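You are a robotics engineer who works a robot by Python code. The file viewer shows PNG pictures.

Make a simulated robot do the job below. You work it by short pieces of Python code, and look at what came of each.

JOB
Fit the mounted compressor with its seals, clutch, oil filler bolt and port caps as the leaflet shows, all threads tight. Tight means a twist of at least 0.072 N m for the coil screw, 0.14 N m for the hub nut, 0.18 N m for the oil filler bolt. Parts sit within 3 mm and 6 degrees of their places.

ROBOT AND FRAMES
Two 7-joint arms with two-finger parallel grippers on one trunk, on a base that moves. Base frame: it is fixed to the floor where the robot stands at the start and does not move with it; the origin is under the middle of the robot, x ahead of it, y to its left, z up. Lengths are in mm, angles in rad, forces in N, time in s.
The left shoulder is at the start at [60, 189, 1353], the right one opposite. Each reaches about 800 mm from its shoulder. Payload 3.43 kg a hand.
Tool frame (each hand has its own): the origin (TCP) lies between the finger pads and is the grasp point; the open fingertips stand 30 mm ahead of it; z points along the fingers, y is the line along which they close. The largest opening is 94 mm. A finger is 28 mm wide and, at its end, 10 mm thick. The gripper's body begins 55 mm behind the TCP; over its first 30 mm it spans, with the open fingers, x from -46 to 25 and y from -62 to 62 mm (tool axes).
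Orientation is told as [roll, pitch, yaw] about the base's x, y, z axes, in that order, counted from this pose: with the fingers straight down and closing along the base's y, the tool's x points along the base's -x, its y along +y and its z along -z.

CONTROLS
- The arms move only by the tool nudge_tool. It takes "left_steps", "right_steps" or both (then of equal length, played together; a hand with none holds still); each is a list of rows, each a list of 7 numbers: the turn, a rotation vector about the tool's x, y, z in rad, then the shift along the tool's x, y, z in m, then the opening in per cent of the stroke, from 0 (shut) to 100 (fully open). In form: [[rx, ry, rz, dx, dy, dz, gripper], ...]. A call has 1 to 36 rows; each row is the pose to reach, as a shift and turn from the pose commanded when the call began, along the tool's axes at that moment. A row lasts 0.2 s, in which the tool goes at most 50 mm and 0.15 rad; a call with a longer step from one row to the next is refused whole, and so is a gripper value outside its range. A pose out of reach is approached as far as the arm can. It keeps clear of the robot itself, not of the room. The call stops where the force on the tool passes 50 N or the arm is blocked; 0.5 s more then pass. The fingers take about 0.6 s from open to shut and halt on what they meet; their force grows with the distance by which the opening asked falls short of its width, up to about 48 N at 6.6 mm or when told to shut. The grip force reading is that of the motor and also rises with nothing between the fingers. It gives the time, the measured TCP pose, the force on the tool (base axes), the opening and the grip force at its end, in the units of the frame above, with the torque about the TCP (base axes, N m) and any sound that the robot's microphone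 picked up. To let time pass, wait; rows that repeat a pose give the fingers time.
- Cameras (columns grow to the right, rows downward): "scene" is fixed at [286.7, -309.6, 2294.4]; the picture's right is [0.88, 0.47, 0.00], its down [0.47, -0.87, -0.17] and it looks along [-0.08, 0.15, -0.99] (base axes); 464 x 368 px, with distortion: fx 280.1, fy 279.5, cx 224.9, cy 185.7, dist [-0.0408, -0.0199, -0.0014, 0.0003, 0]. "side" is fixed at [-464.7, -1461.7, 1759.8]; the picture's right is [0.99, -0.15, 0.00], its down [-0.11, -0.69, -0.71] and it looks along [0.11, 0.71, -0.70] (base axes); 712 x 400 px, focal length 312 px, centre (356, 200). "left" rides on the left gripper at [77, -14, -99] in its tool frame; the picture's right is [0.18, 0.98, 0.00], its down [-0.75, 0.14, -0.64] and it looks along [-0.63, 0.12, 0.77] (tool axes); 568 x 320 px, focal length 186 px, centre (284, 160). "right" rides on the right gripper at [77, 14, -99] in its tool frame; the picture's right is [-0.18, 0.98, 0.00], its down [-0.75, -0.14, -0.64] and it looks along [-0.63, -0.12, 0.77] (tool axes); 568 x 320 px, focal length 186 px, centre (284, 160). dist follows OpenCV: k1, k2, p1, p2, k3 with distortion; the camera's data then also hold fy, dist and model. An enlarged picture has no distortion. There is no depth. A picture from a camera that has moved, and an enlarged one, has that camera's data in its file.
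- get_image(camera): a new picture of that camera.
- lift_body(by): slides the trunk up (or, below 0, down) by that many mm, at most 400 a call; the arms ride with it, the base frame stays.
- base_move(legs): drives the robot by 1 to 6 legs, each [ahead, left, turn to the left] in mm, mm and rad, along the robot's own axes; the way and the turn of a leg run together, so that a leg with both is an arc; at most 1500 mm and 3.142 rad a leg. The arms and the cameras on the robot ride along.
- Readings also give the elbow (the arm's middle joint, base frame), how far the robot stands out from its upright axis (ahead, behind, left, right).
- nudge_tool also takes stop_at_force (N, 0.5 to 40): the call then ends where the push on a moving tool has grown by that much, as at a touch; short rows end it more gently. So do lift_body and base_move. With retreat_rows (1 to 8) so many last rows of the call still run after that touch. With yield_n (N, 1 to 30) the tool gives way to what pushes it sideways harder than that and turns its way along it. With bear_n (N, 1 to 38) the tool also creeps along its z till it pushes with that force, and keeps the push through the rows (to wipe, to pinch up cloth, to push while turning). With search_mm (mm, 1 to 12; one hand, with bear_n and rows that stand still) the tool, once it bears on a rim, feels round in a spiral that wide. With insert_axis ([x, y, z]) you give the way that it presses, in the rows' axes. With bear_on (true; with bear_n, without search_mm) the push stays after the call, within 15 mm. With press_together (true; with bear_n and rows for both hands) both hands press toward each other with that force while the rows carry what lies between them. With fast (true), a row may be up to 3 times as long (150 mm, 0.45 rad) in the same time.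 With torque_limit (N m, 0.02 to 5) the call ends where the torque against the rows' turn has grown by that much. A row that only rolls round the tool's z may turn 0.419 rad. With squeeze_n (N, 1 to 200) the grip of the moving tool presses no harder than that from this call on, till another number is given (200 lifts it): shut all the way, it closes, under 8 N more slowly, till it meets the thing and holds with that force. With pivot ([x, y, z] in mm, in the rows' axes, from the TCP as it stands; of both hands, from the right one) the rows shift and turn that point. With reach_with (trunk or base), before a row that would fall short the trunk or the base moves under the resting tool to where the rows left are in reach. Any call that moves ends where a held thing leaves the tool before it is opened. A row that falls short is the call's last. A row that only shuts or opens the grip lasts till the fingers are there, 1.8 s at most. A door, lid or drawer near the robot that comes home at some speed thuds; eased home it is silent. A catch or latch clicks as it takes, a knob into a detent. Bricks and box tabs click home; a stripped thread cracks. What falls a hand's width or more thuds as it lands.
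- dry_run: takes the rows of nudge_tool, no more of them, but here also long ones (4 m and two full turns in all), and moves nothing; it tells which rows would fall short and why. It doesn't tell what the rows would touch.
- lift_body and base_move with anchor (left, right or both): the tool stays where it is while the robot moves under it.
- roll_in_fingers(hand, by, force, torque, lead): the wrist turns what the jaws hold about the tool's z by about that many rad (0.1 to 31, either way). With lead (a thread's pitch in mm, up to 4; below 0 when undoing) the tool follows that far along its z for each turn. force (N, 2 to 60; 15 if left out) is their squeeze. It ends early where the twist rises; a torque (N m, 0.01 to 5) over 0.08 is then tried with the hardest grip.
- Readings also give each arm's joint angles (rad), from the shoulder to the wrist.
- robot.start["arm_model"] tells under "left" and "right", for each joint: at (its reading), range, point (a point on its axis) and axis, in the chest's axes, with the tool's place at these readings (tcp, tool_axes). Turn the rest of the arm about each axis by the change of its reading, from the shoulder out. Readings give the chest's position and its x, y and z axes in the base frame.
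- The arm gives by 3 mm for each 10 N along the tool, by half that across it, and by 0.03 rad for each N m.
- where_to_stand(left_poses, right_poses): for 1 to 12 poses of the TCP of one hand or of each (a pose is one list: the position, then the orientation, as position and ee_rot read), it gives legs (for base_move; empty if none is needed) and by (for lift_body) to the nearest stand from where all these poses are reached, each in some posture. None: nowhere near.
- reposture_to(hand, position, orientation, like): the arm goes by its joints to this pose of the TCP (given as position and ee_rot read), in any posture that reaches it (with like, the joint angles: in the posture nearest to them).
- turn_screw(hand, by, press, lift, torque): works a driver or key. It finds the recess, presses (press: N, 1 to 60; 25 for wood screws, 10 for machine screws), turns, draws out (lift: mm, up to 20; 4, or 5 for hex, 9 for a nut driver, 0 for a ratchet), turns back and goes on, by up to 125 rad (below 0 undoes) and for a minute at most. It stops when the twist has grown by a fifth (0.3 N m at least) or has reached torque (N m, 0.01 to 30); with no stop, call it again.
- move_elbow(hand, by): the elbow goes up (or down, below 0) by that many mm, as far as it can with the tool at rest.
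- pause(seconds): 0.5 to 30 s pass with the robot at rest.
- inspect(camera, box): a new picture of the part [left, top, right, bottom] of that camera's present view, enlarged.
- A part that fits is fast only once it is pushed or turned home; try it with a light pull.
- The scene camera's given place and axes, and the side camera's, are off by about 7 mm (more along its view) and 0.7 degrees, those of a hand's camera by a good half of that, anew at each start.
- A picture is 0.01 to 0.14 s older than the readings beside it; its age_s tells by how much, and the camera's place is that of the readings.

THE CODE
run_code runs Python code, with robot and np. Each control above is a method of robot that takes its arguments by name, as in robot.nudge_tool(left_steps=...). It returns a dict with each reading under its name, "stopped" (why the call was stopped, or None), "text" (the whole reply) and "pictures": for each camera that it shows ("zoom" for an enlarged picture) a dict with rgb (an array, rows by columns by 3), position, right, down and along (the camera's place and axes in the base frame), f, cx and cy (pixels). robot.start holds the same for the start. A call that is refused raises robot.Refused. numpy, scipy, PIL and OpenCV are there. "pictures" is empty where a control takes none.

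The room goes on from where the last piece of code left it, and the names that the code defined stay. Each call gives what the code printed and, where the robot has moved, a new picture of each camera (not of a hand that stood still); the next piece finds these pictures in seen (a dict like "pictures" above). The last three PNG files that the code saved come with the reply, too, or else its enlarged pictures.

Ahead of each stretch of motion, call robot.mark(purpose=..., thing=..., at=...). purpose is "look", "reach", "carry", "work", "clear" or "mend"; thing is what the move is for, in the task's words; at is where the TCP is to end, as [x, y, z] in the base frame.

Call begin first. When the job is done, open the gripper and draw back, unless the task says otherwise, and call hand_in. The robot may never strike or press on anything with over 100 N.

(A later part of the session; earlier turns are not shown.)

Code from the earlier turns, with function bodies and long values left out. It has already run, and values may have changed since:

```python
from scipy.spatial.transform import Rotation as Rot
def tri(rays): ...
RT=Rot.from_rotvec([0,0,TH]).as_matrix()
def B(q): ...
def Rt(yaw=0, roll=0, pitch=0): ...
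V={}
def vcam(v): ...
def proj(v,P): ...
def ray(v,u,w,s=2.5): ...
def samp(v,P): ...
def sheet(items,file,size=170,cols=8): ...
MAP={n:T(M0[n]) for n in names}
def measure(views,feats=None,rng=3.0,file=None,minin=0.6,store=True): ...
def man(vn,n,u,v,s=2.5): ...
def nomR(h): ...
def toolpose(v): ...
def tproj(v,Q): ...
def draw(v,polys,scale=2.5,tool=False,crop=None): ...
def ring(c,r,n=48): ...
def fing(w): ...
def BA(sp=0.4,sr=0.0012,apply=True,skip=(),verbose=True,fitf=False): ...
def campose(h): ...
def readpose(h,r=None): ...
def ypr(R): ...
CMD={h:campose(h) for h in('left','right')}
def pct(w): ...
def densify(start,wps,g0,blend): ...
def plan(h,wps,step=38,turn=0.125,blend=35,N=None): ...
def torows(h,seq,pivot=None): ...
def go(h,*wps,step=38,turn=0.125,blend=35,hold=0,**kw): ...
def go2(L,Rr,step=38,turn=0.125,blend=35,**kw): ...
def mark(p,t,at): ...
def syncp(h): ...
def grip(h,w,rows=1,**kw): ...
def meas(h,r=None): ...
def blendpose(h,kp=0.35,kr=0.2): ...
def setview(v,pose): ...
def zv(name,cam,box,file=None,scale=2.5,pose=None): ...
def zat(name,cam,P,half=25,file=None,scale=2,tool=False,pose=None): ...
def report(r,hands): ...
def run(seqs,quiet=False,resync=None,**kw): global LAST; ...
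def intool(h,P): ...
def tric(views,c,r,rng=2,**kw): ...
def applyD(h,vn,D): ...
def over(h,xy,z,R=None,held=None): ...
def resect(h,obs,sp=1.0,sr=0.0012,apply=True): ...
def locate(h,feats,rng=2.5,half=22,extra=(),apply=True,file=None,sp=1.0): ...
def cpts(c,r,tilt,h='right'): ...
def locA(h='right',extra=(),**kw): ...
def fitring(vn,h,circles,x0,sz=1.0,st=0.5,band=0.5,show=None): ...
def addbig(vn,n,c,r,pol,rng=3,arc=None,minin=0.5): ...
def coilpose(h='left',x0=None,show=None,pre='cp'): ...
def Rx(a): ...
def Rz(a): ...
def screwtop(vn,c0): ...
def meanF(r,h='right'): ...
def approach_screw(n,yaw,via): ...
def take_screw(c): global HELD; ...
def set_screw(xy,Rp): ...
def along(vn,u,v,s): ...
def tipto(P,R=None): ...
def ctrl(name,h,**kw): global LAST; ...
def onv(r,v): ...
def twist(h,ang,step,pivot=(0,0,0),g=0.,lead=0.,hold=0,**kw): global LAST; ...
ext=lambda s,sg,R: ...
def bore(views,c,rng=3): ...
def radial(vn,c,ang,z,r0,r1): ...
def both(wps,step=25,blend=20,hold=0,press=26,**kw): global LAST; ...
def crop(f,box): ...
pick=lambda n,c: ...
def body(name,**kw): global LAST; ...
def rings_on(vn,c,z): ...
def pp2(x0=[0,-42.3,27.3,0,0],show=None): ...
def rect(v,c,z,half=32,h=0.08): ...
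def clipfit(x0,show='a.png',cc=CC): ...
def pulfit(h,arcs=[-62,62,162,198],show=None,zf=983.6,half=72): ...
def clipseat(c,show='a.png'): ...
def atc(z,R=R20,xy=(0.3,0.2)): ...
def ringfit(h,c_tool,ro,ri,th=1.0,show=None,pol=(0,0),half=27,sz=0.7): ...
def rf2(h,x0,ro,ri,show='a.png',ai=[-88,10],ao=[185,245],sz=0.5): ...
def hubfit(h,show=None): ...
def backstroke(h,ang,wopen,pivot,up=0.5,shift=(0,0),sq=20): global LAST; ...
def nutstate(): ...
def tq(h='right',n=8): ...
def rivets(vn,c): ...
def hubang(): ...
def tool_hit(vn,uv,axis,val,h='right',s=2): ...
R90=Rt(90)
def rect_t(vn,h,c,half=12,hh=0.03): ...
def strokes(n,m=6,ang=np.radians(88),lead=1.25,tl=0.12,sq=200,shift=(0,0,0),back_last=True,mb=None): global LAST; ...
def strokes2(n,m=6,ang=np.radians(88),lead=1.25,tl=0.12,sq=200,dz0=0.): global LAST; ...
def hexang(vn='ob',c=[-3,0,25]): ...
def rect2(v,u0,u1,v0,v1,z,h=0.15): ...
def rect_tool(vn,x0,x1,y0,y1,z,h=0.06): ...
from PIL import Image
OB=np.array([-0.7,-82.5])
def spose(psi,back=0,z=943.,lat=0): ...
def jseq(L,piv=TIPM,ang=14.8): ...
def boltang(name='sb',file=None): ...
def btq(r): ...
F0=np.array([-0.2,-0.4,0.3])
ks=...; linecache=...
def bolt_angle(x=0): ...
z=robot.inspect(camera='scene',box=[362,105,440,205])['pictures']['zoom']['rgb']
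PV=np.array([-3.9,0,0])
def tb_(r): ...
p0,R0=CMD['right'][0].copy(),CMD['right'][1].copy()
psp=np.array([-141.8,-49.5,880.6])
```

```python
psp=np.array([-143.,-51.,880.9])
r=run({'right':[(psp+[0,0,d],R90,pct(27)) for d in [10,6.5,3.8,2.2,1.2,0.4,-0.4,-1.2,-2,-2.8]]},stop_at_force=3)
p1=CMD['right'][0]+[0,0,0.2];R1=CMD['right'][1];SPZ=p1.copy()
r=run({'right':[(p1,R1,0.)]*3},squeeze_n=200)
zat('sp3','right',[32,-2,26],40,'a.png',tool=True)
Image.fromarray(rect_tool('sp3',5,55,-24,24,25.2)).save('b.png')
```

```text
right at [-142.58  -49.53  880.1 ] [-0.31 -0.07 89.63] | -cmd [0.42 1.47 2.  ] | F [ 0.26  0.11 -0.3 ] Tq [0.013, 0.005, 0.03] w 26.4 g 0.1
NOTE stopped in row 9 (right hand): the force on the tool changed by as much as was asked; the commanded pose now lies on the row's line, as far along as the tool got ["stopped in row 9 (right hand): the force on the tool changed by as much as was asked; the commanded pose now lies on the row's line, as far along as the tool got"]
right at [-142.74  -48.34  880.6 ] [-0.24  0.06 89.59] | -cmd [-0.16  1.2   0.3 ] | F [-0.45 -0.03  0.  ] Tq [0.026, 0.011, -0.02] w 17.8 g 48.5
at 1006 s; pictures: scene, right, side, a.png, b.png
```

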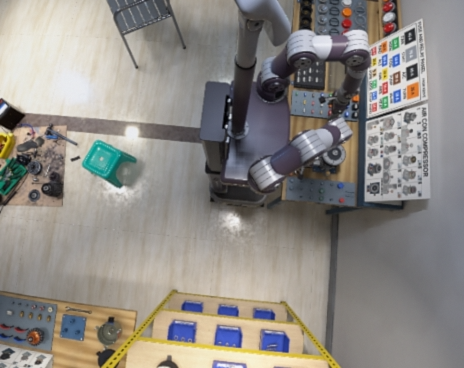

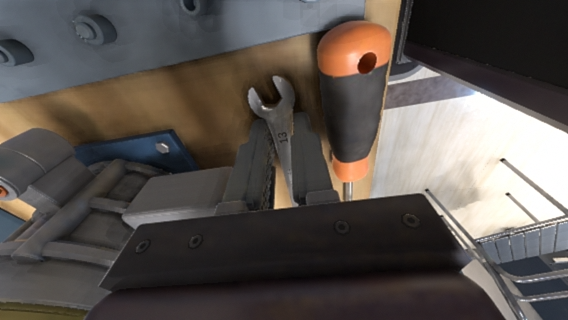

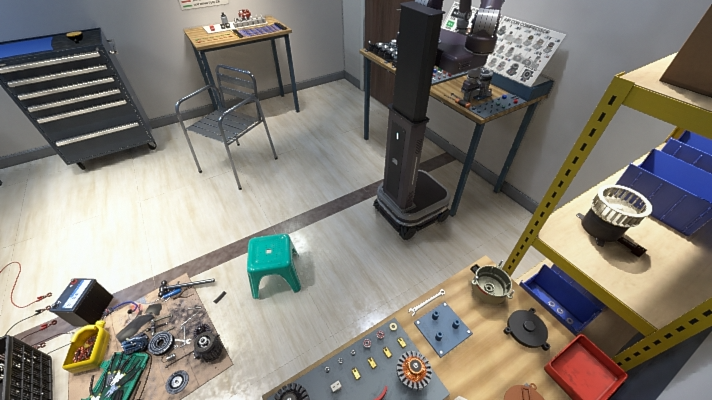

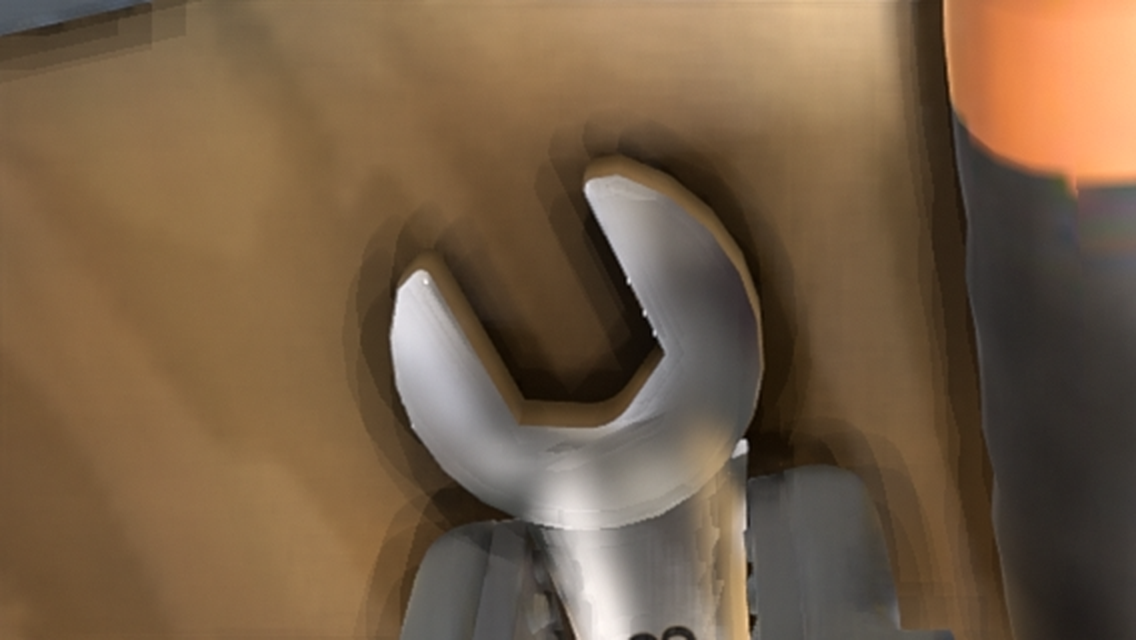

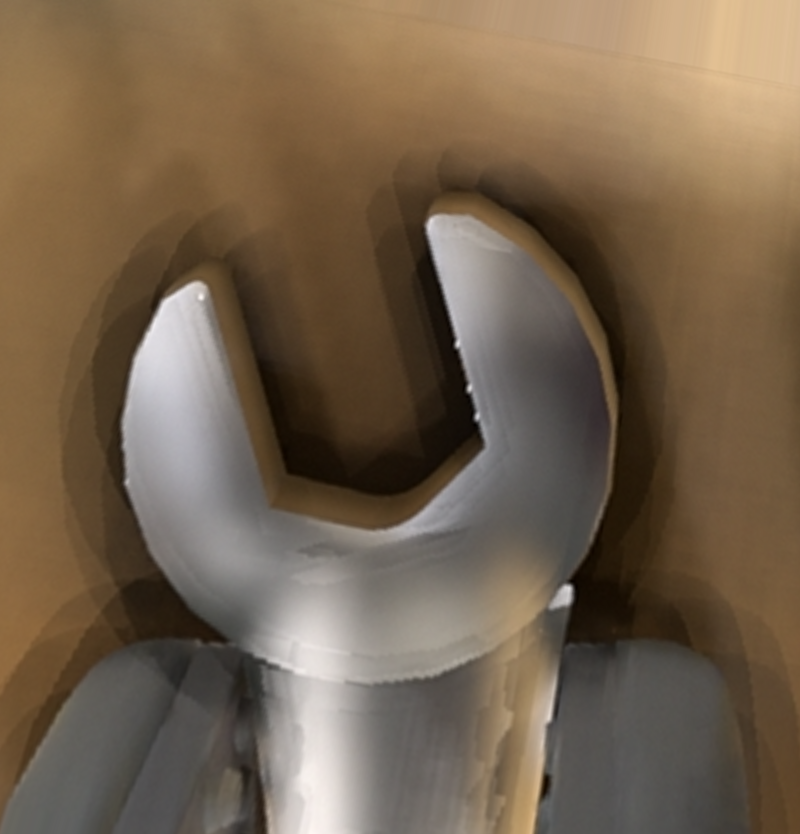

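```python
BAX=np.array([43.8,-6.4,0])
def wpose(psi,back,z):
    R=Rt(psi);a=np.radians(194.9+psi);d=np.array([np.cos(a),np.sin(a)])
    return np.r_[OB-(R@BAX)[:2]-back*d,z],R
p1,R1=wpose(-35,5,944.0);print(p1)
WP=[(np.array([-142.6,-52,950.]),Rt(90),0),(np.array([-138,-150,972.]),Rt(85),0),(np.array([-80,-198,972.]),Rt(38),0),(np.array([5,-165,964.]),Rt(-20),0),(p1+[6,-9,6],R1,0),(p1,R1,0)]
s=plan('right',WP,blend=22)
for p,R,g_ in s:
    pts=p+np.c_[np.linspace(-133,42,36),np.zeros(36),np.full(36,31)]@R.T
    print(p.round(0),ypr(R)[2].round(0),'rmin',np.hypot(*pts[:,:2].T).min().round(0),'dbolt',np.hypot(*(pts[:,:2]-OB).T).min().round(0),'umax',pts[:,0].max().round(0),'z',pts[0,2].round(0))
```

```text
[  43.55 -104.1   944.  ]
[-143.  -50.  901.] 90.0 rmin 142.0 dbolt 142.0 umax -142.0 z 870.0
[-143.  -53.  939.] 90.0 rmin 142.0 dbolt 142.0 umax -142.0 z 908.0
[-141.  -84.  957.] 88.0 rmin 139.0 dbolt 140.0 umax -137.0 z 926.0
[-139. -121.  965.] 86.0 rmin 132.0 dbolt 136.0 umax -131.0 z 934.0
[-133. -150.  971.] 83.0 rmin 119.0 dbolt 123.0 umax -117.0 z 940.0
[-126. -159.  972.] 76.0 rmin 99.0 dbolt 104.0 umax -94.0 z 941.0
[-118. -166.  972.] 69.0 rmin 82.0 dbolt 80.0 umax -71.0 z 941.0
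[-110. -174.  972.] 62.0 rmin 73.0 dbolt 53.0 umax -47.0 z 941.0
[-101. -181.  972.] 55.0 rmin 76.0 dbolt 25.0 umax -24.0 z 941.0
[ -92. -188.  972.] 48.0 rmin 89.0 dbolt 7.0 umax -2.0 z 941.0
[ -83. -192.  972.] 41.0 rmin 107.0 dbolt 30.0 umax 18.0 z 941.0
[ -73. -193.  971.] 33.0 rmin 126.0 dbolt 53.0 umax 38.0 z 940.0
[ -63. -191.  970.] 26.0 rmin 144.0 dbolt 70.0 umax 56.0 z 939.0
[ -52. -187.  969.] 19.0 rmin 160.0 dbolt 82.0 umax 73.0 z 938.0
[ -42. -183.  968.] 12.0 rmin 170.0 dbolt 90.0 umax 88.0 z 937.0
[ -32. -179.  967.] 5.0 rmin 176.0 dbolt 94.0 umax 101.0 z 936.0
[ -21. -175.  966.] -2.0 rmin 176.0 dbolt 93.0 umax 112.0 z 935.0
[ -11. -171.  965.] -9.0 rmin 171.0 dbolt 89.0 umax 120.0 z 934.0
[  -1. -166.  964.] -16.0 rmin 160.0 dbolt 80.0 umax 126.0 z 933.0
[  15. -153.  961.] -23.0 rmin 139.0 dbolt 59.0 umax 137.0 z 930.0
[  36. -129.  954.] -31.0 rmin 107.0 dbolt 25.0 umax 151.0 z 923.0
[  48. -113.  949.] -35.0 rmin 90.0 dbolt 16.0 umax 157.0 z 918.0
[  44. -104.  944.] -35.0 rmin 81.0 dbolt 10.0 umax 152.0 z 913.0
at 1006 s; pictures: none, as the robot has not moved
```

```python
WP=[(np.array([-142.6,-52,950.]),Rt(90),0),(np.array([-138,-160,972.]),Rt(85),0),(np.array([-82,-206,972.]),Rt(38),0),(np.array([5,-165,964.]),Rt(-20),0),(p1+[6,-7,5],R1,0),(p1,R1,0)]
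mark('carry','spanner to the oil filler bolt',p1)
r=go('right',*WP,blend=22)
zat('sp4','right',[42,-5,26],33,'a.png',tool=True)
Image.fromarray(rect_tool('sp4',22,62,-24,16,25.2,0.05)).save('b.png')
```

```text
right at [  43.25 -103.53  942.67] [  0.25   0.23 -34.91] | -cmd [-0.3   0.57 -1.33] | F [ 0.33 -0.25 -0.5 ] Tq [0.046, 0.057, 0.05] w 17.7 g 47.7
at 1011 s; pictures: scene, right, side, a.png, b.png
```

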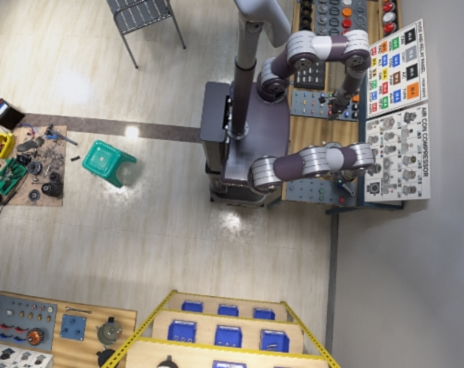

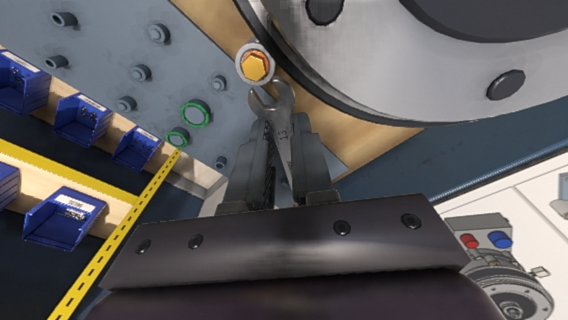

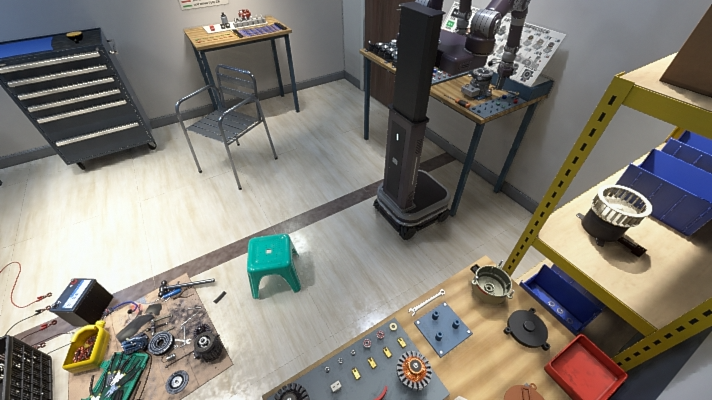

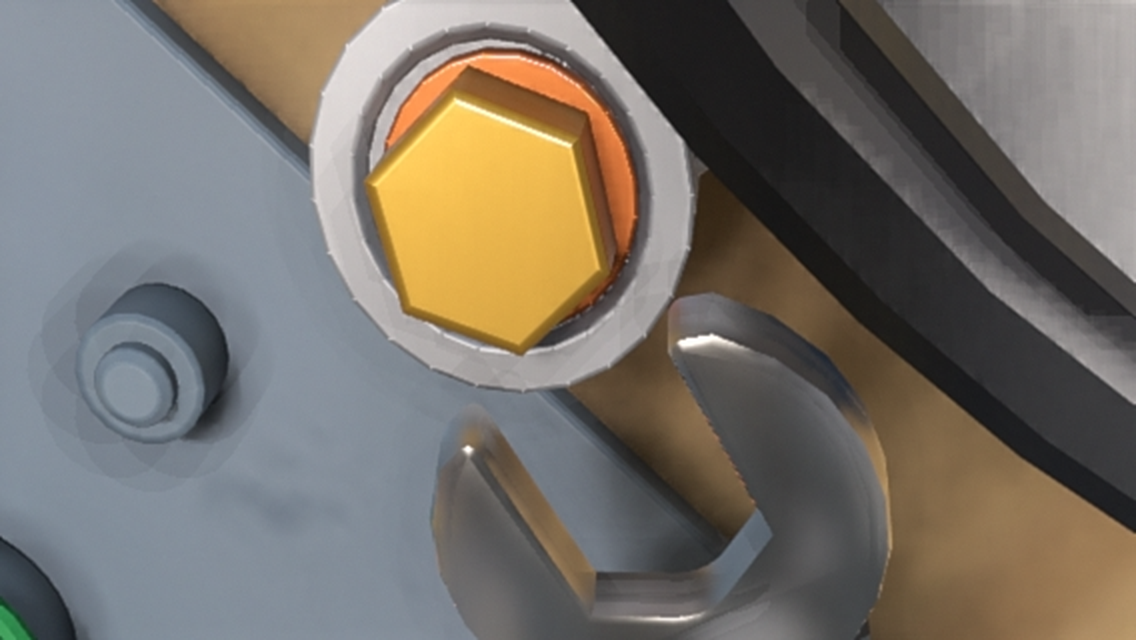

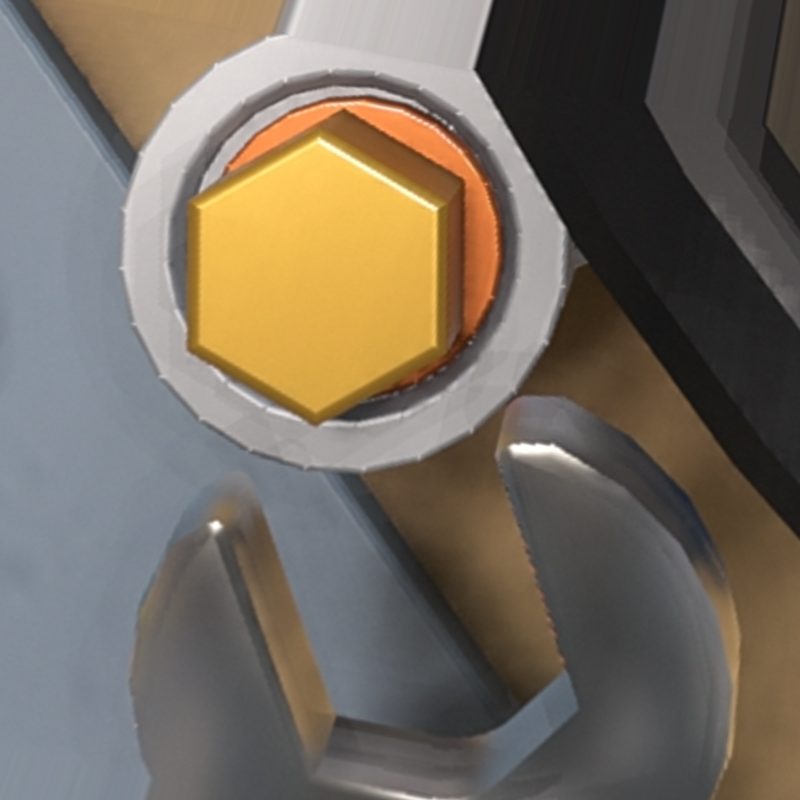

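```python
zat('ss','side',[80,-130,905],22,'a.png')
zat('sc','scene',[80,-130,905],31,'b.png')
zat('sp4','right',[25,-3,26],50,'c.png',tool=True)
p,R=CMD['right']
for th in [0,10,20,30]:
    Q=p+R@np.array([14-147*np.cos(np.radians(th)),0,28+147*np.sin(np.radians(th))]);print(th,Q,proj('ss',Q)*2,proj('sc',Q)*2)
```

```text
0 [ 152.49 -180.38  916.  ] [996.04 372.56] [622.31 497.11]
10 [ 150.66 -179.1   890.47] [960.64 446.38] [591.2  501.05]
20 [ 145.23 -175.3   865.72] [913.34 516.31] [554.03 498.31]
30 [ 136.36 -169.09  842.5 ] [855.83 580.43] [512.17 489.3 ]
at 1011 s; pictures: a.png, b.png, c.png
```

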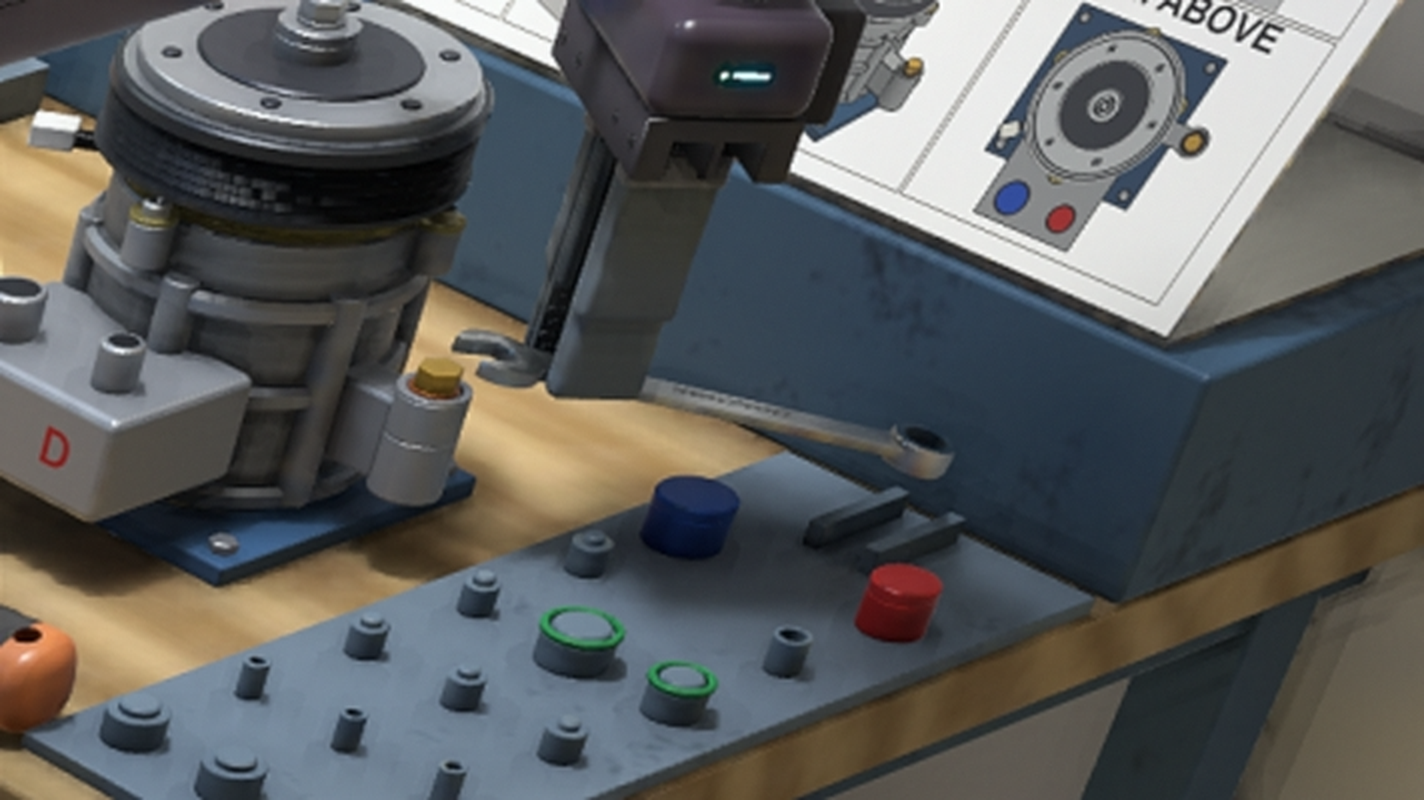

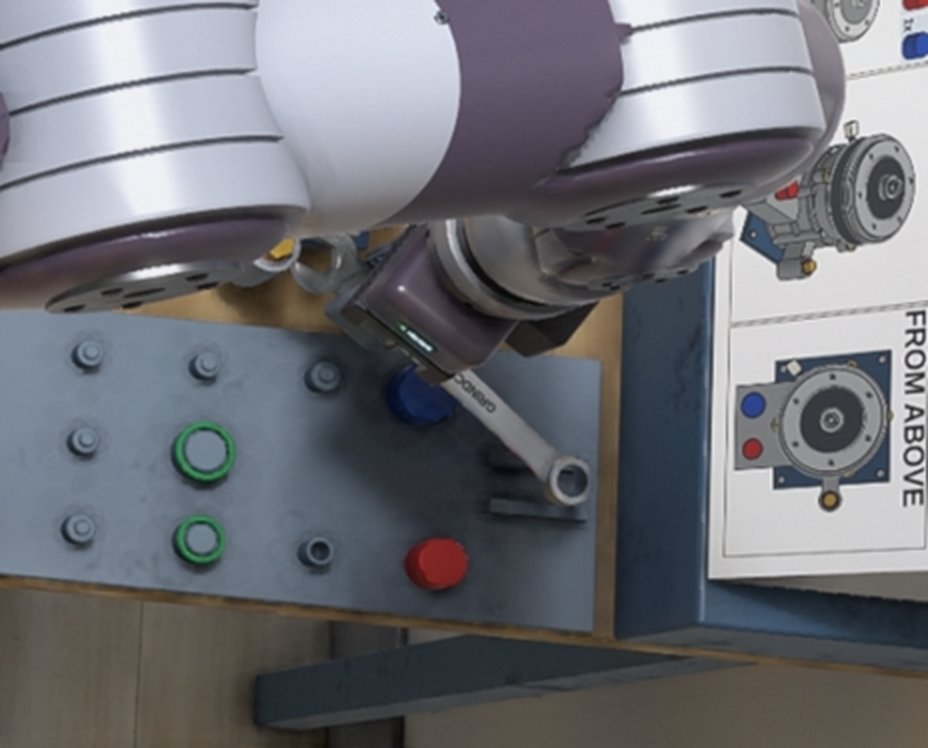

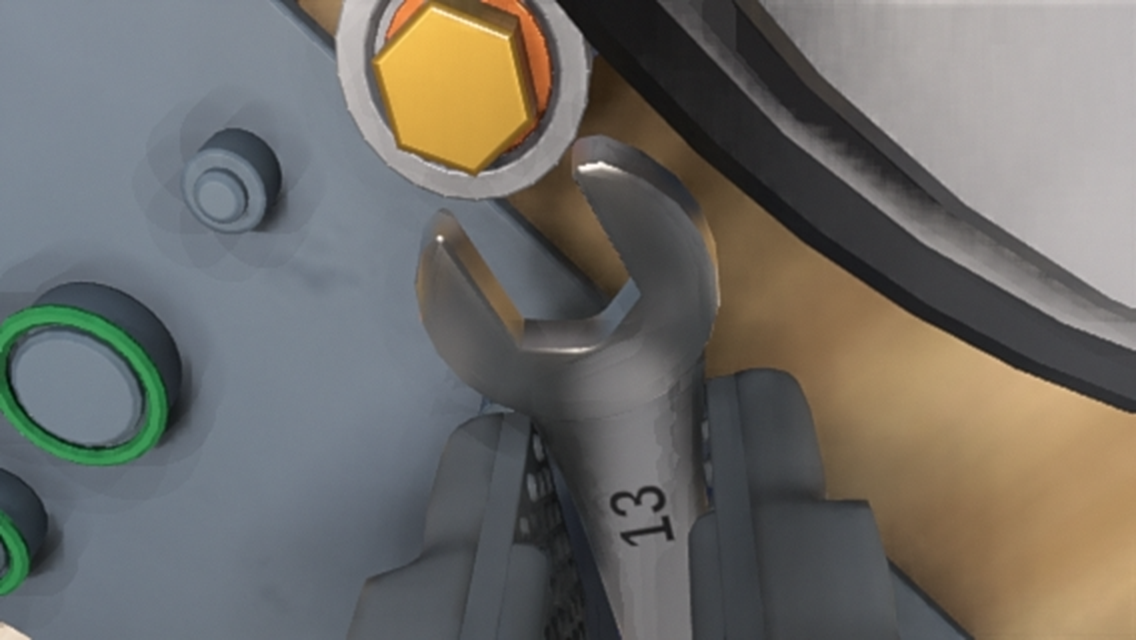

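```python
print('red',proj('ss',MAP['red'])*2,proj('sc',MAP['red'])*2,'blue',proj('ss',MAP['blue'])*2,'oS',proj('ss',MAP['oS'])*2,proj('sc',MAP['oS'])*2,'bolt',proj('ss',[-0.7,-82.5,917.2])*2)
```

```text
red [902.31 583.51] [440.57 561.28] blue [693.02 497.25] oS [579.6  627.77] [203.6  450.63] bolt [440.39 367.56]
at 1011 s; pictures: none, as the robot has not moved
```

```python
Q=tri([ray('ss',922-3.7,438+0.5,2),ray('sc',569+2.5,481-1.7,2)]);print(Q,intool('right',Q))
q=intool('right',Q);print('droop',np.degrees(np.arctan2(q[2]-22,14-q[0])))
# jaw corners in the hand camera; scale from the known jaw width
p,R=CMD['right']
for nm,(a,b),wd in [('inner',((524,347),(640,294)),13.45),('tips',((447,238),(576,166)),13.9)]:
    for z in [25.2,23,21,19]:
        A=tool_hit('sp4',a,2,z);Bq=tool_hit('sp4',b,2,z);print(nm,z,((A+Bq)/2).round(2),np.linalg.norm(A-Bq).round(2))
```

```text
[ 140.54 -169.97  892.21] [-117.24    1.67   51.79]
droop 12.790714519797431
inner 25.2 [24.96 -1.57 25.2 ] 13.27
inner 23 [25.88 -1.26 23.  ] 13.01
inner 21 [26.72 -0.99 21.  ] 12.79
inner 19 [27.56 -0.71 19.  ] 12.56
tips 25.2 [37.73 -5.61 25.2 ] 14.47
tips 23 [38.41 -5.23 23.  ] 14.19
tips 21 [39.03 -4.89 21.  ] 13.94
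tips 19 [39.65 -4.54 19.  ] 13.69
at 1011 s; pictures: none, as the robot has not moved
```

```python
p,R=CMD['right'];OBc=(p+R@np.array([48.0,-8.25,25.7]));zb=p[2]-31.7;print(OBc,zb)
TB=np.array([40.4,-4.9,25.2])
def Rw(psi,pit): return Rot.from_euler('z',psi,degrees=True).as_matrix()@Rt(0,0,pit)
def jd(psi): a=np.radians(195.5+psi);return np.array([np.cos(a),np.sin(a),0])
def wp2(psi,pit,fwd,zt):
    R=Rw(psi,pit);return np.r_[OBc[:2],zt]+(fwd-3.7)*jd(psi)-R@TB,R
print('camera z',[ (wp2(-38,pt,0,zb+2.2)[0]+Rw(-38,pt)@np.array([77,14,-99]))[2].round(1) for pt in (0,-5)])
seq=[(*wp2(-36.5,-2.5,-6.5,zb+4.5),0),(*wp2(-38,-5,-5,zb+2.3),0)]+[(*wp2(-38,-5,f,zb+2.2),0) for f in [-3,-1.5,-0.5,0.5,1.5,2.5,3.5]]
mark('work','spanner onto the oil filler bolt',seq[-3][0])
r=run({'right':seq},stop_at_force=4)
zat('sp4','right',[40,-5,26],33,'a.png',tool=True)
zat('ss','side',[20,-95,915],12,'b.png')
```

```text
[ -0.51 -83.32 918.3 ] 912.3
camera z [np.float64(1038.7), np.float64(1035.0)]
right at [  36.19 -104.27  941.39] [  0.12  -4.78 -38.19] | -cmd [ 3.51 -1.3  -1.74] | F [ 2.39 -0.25 -0.7 ] Tq [-0.027, -0.064, 0.0] w 17.7 g 48.4
NOTE stopped in row 9 (right hand): the force on the tool changed by as much as was asked; the commanded pose now lies on the row's line, as far along as the tool got ["stopped in row 9 (right hand): the force on the tool changed by as much as was asked; the commanded pose now lies on the row's line, as far along as the tool got"]
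at 1014 s; pictures: scene, right, side, a.png, b.png
```

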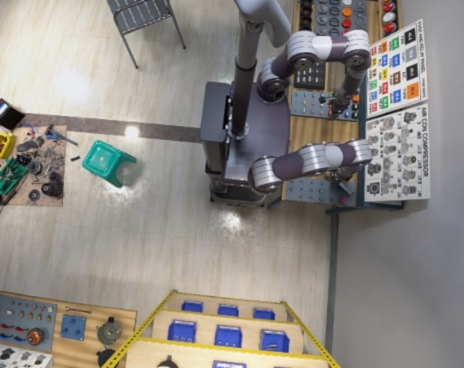

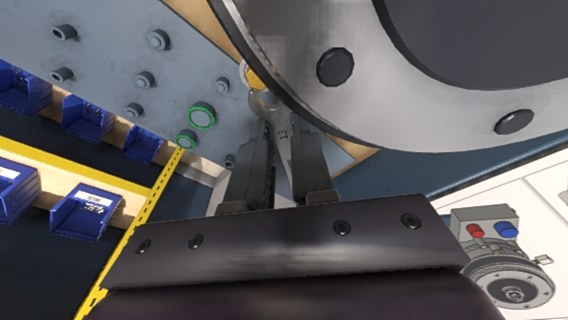

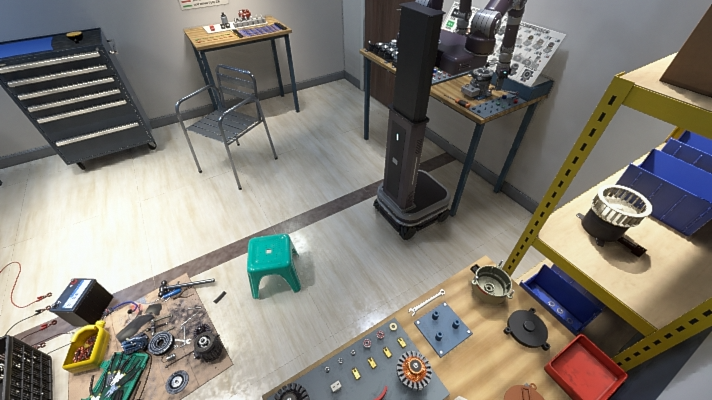

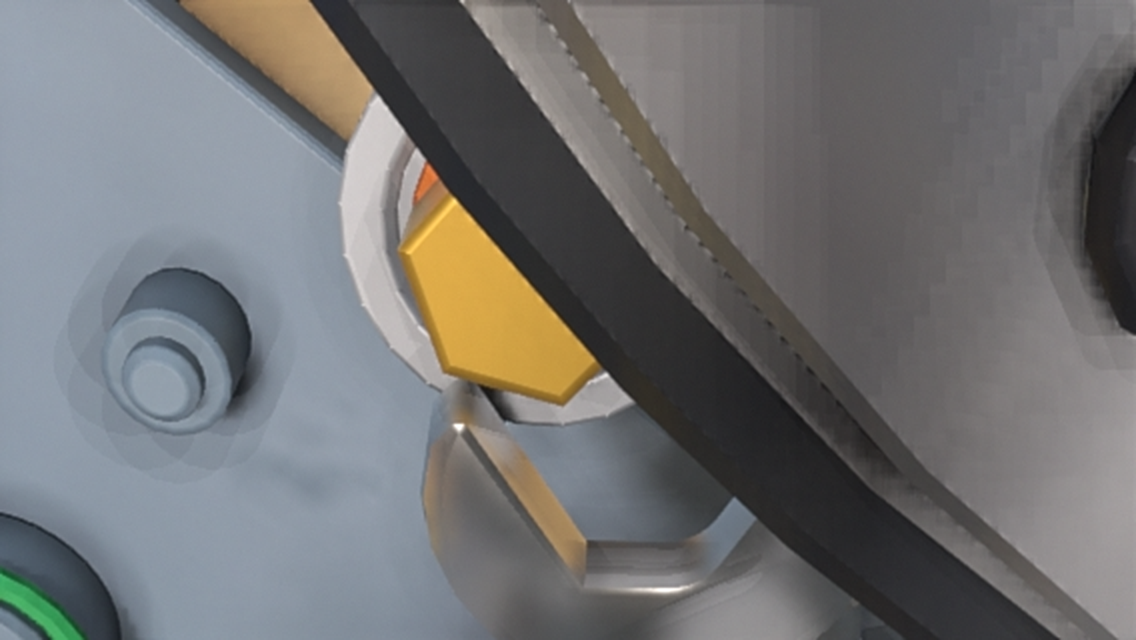

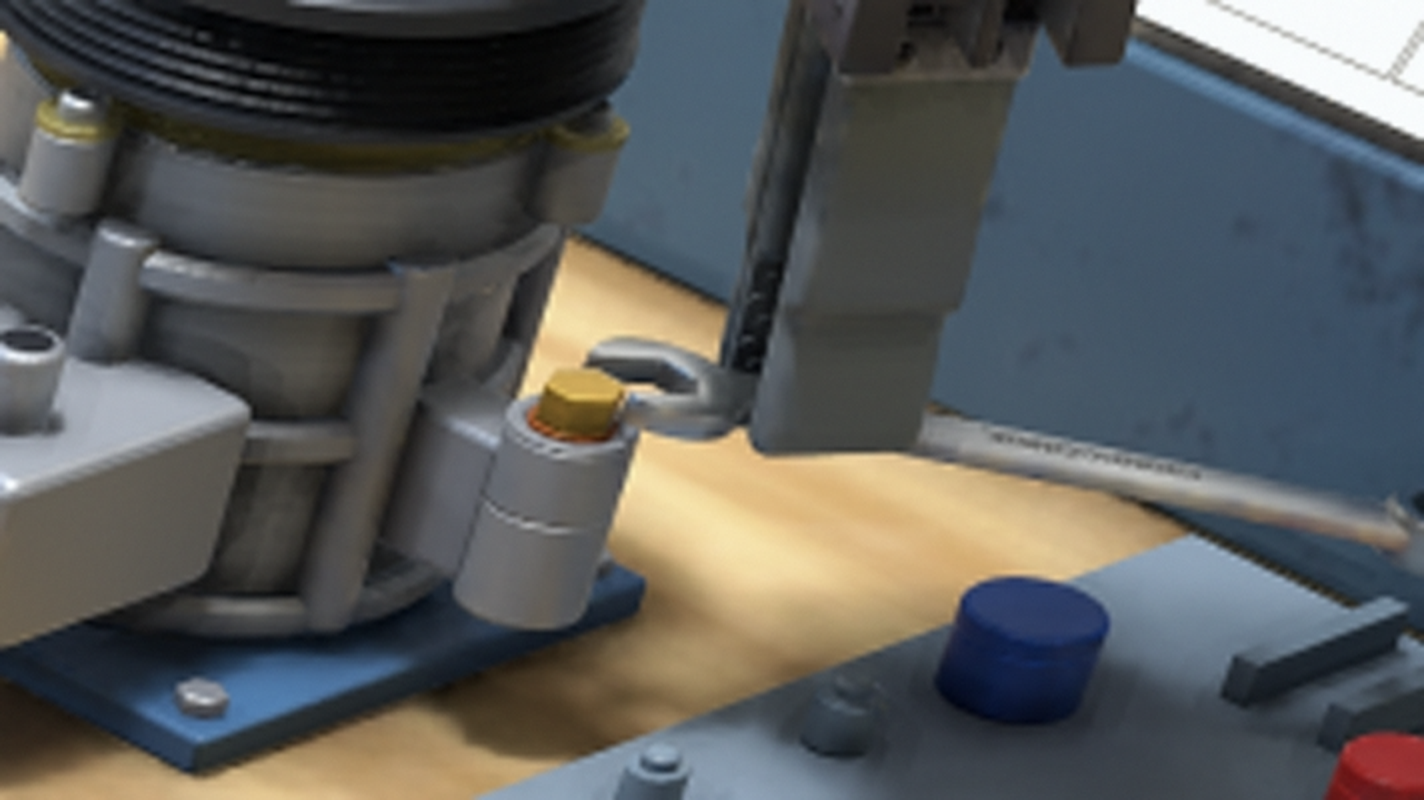

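```python
pw,Rw0=CMD['right'][0].copy(),CMD['right'][1].copy();psi0=ypr(Rw0)[2]
OBw=pw+Rw0@TB+3.7*jd(psi0);print(OBw)
def wq(f,th,l=0,dz=0):
    Q=Rot.from_euler('z',th,degrees=True).as_matrix();d=jd(psi0);n=np.array([d[1],-d[0],0])
    return (OBw+Q@(pw+f*d+l*n-OBw)+[0,0,dz],Q@Rw0,0)
def wstate(r,file='a.png'):
    p,R=meas('right',r);F=meanF(r)-F0;Tq=RT.T@np.array(r['right_torque']);rr=R@(TB+Rw0.T@(3.7*jd(psi0)))/1000
    d=jd(ypr(R)[2]);n=np.array([d[1],-d[0],0])
    print('back',round(-F@d,1),'right',round(F@n,1),'up',round(F[2],1),'twist on bolt',round(Tq[2]-0.01-np.cross(rr,F)[2],3))
    zat('sp4','right',[38,-5,26],33,file,tool=True,pose=(p,R))
def edgeang(vn='sp4',z=917.2):
    p,R=toolpose(V[vn]);c=p+R@(TB+Rw0.T@(3.7*jd(psi0)));return rect(vn,c,c[2]+3.5,14,0.04)
i0=edgeang()
mark('work','tighten the oil filler bolt',wq(0,-20)[0])
r=run({'right':[wq(f,0) for f in (2,4,6,6,6)]});wstate(r,None)
r=run({'right':[wq(6,t) for t in (-2.3,-4.6,-7,-7,-7)]});wstate(r)
Image.fromarray(np.hstack([i0,edgeang()])).save('b.png')
```

```text
[ -0.21 -83.05 912.9 ]
right at [  35.96 -104.47  942.07] [  0.35  -5.34 -38.07] | -cmd [ 5.3  -2.52  0.68] | F [ 8.66 -5.96 -2.2 ] Tq [-0.205, -0.228, 0.05] w 17.7 g 48.0
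back 11.2 right -1.8 up -1.8 twist on bolt 0.029
right at [  32.98 -107.52  942.44] [  0.1   -5.42 -45.16] | -cmd [ 4.85 -1.95  1.05] | F [11.78 -8.59 -2.7 ] Tq [-0.273, -0.286, 0.02] w 17.7 g 47.8
back 14.1 right -1.9 up -2.5 twist on bolt 0.006
at 1016 s; pictures: scene, right, side, a.png, b.png
```

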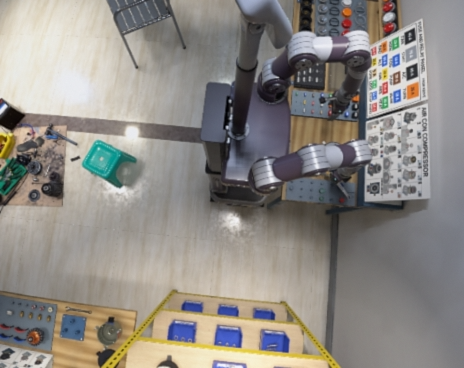

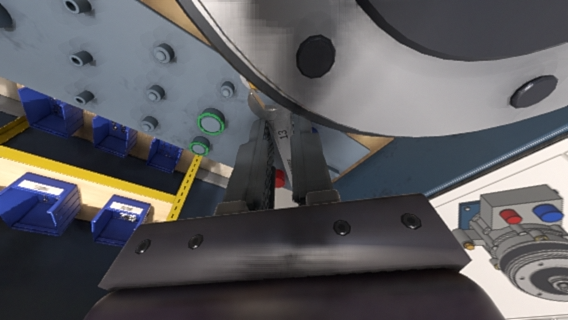

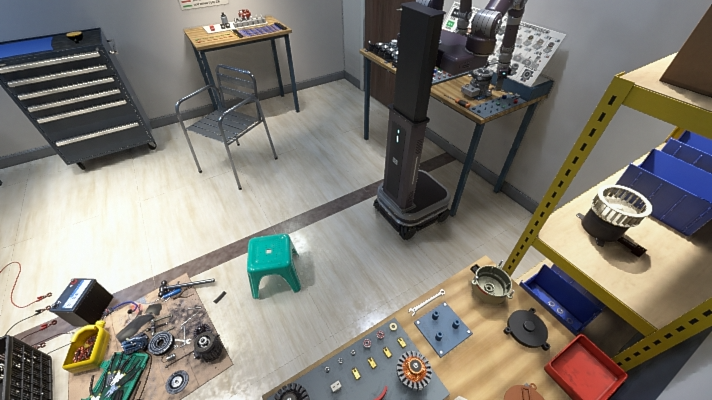

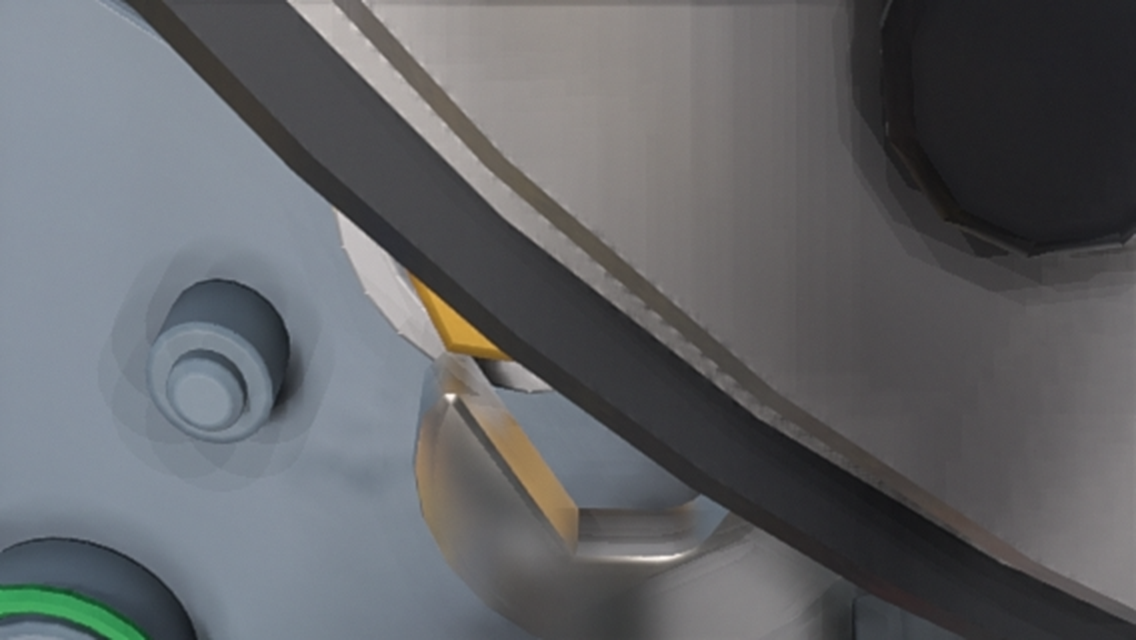

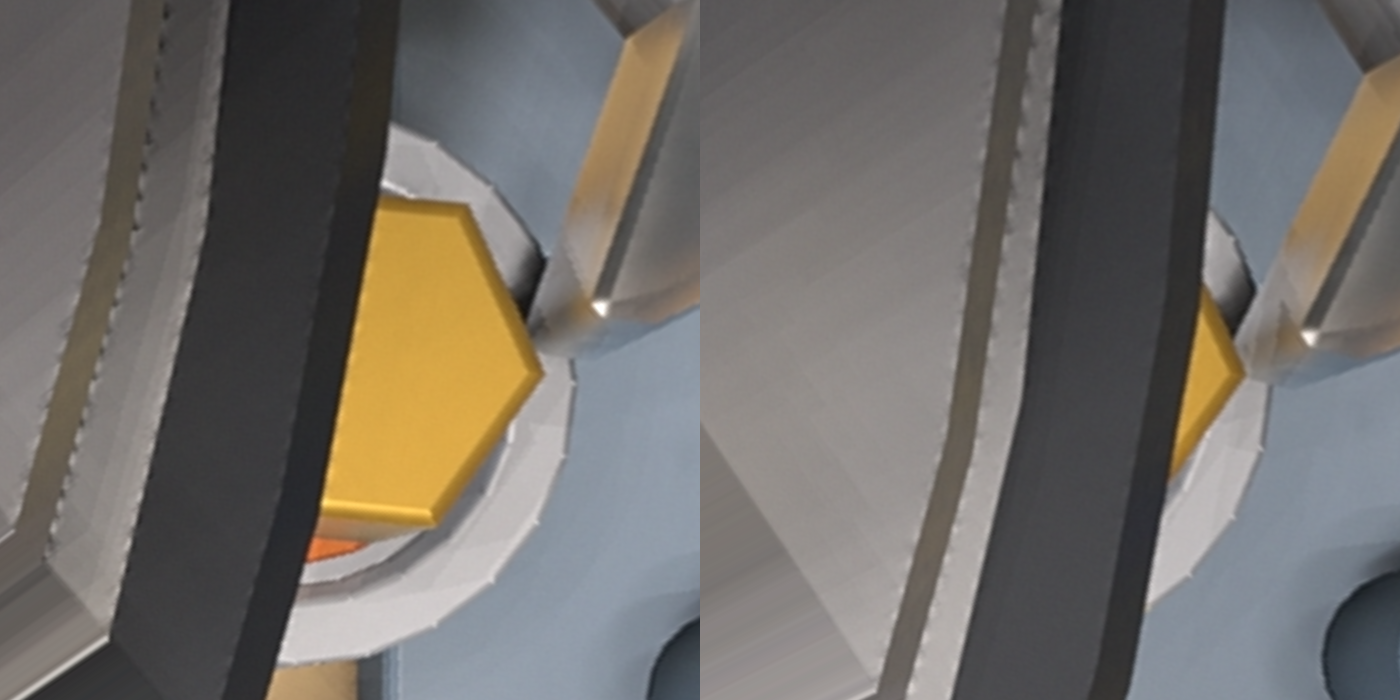

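```python
r=run({'right':[wq(f,-7) for f in (8.5,11,13,13,13)]});wstate(r,None)
r=run({'right':[wq(13,t) for t in (-8.5,-10,-11.5,-11.5,-11.5)]});wstate(r)
zat('ss','side',[20,-95,915],12,'b.png')
```

```text
right at [  32.4  -106.95  941.88] [  0.51  -6.1  -45.18] | -cmd [10.36 -4.84  0.5 ] | F [ 20.83 -20.79  -1.4 ] Tq [-0.595, -0.584, 0.08] w 17.7 g 48.1
back 27.6 right -5.9 up -2.1 twist on bolt -0.021
right at [  30.48 -108.77  942.54] [  1.01  -5.89 -49.76] | -cmd [10.   -4.98  1.15] | F [ 22.31 -18.59  -0.8 ] Tq [-0.493, -0.573, -0.01] w 18.3 g 48.2
back 28.2 right -1.1 up -3.0 twist on bolt 0.096
at 1018 s; pictures: scene, right, side, a.png, b.png
```

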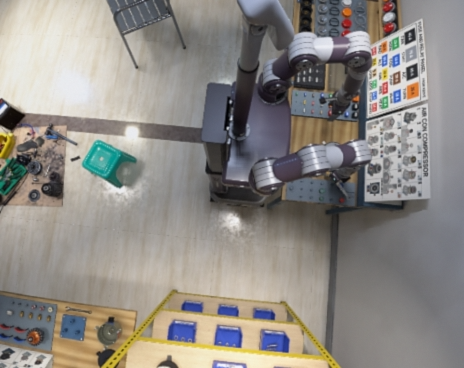

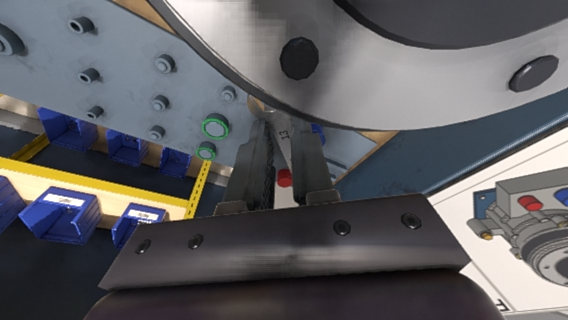

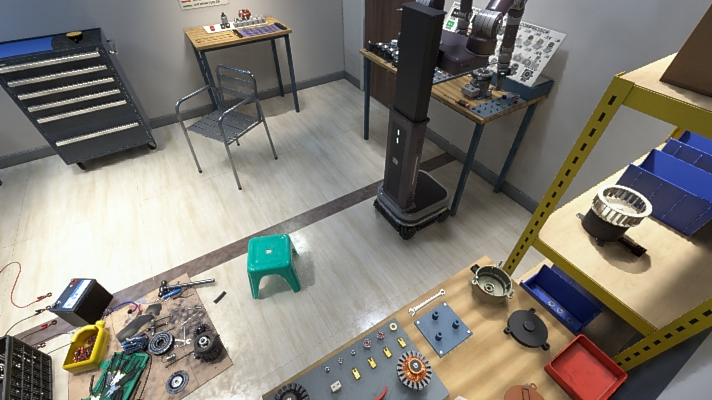

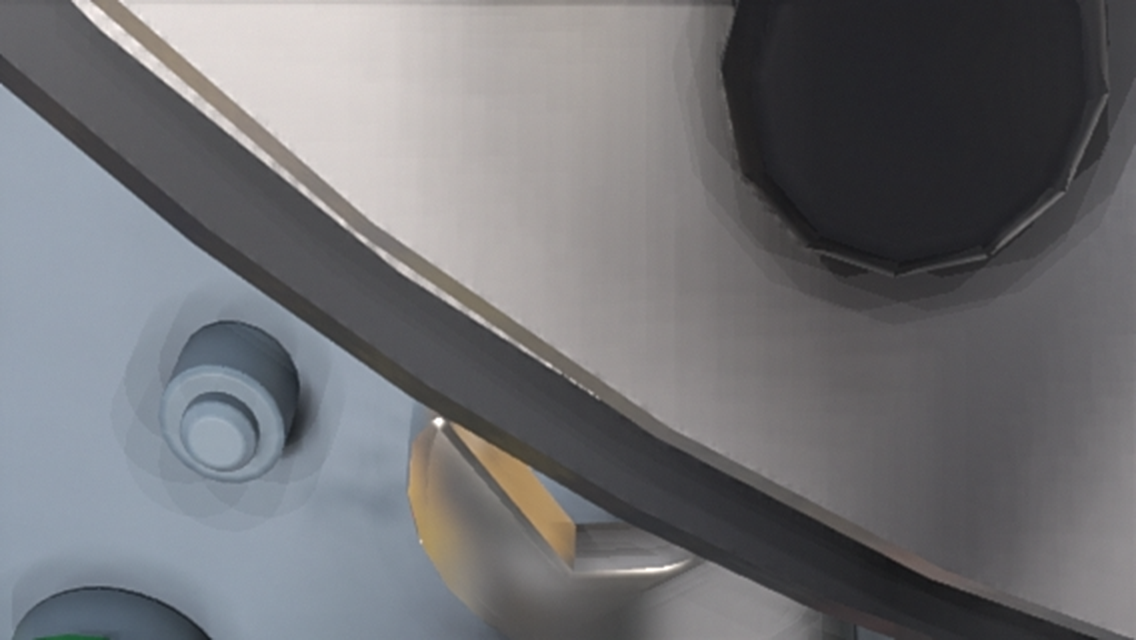

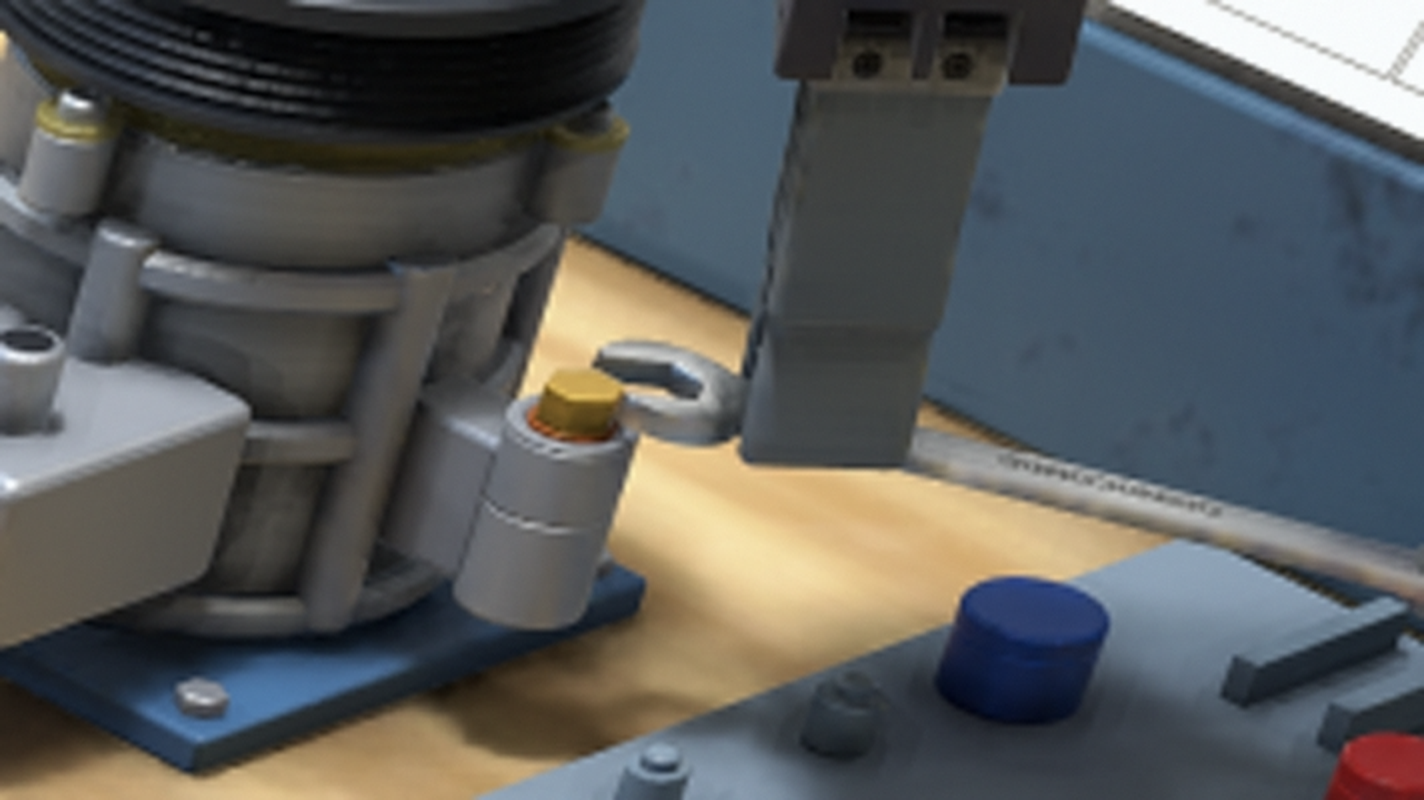

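```python
def wstate(r,file='a.png'):
    p,R=meas('right',r);F=meanF(r)-F0;F1=RT.T@np.array(r['right_ft_force'])-F0;Tq=RT.T@np.array(r['right_torque'])
    rr=(np.r_[OBw[:2],p[2]-27]-p)/1000
    d=jd(ypr(R)[2]);n=np.array([d[1],-d[0],0])
    print('  back',round(-F@d,1),'right',round(F@n,1),round(F1@n,1),'up',round(F[2],1),'twist',round(Tq[2]-0.01-np.cross(rr,F)[2],3),round(Tq[2]-0.01-np.cross(rr,F1)[2],3),'dist',round(np.hypot(*rr[:2])*1000,2))
    zat('sp4','right',[26,-3,26],33,file,tool=True,pose=(p,R));return -F@d
r=run({'right':[wq(f,-11.5,l) for f,l in ((15,-0.7),(17,-1.5),(18.5,-2.2),(18.5,-2.2),(18.5,-2.2))]});Fb=wstate(r,'c.png')
if not r['stopped'] and r['right_grip_width']<21 and Fb>25:
    r=run({'right':[wq(18.5,t,l) for t,l in ((-12.5,-2.7),(-13.5,-3.2),(-14.5,-3.7),(-14.5,-3.7),(-14.5,-3.7))]});wstate(r)
zat('ss','side',[20,-95,915],12,'b.png')
```

```text
right at [  30.18 -107.78  943.46] [  1.37  -6.51 -50.05] | -cmd [15.49 -5.27  2.08] | F [ 32.61 -25.79  -3.  ] Tq [-0.765, -0.957, -0.06] w 18.3 g 48.2
  back 40.3 right -2.1 -2.3 up -3.6 twist -0.026 -0.03 dist 39.18
right at [  28.25 -109.72  944.26] [  1.63  -6.58 -52.89] | -cmd [15.51 -5.25  2.87] | F [ 31.35 -22.11  -2.2 ] Tq [-0.71, -0.828, -0.07] w 18.4 g 48.4
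  back 38.2 right 2.1 1.9 up -2.2 twist 0.149 0.144 dist 39.01
at 1020 s; pictures: scene, right, side, c.png, a.png, b.png
```

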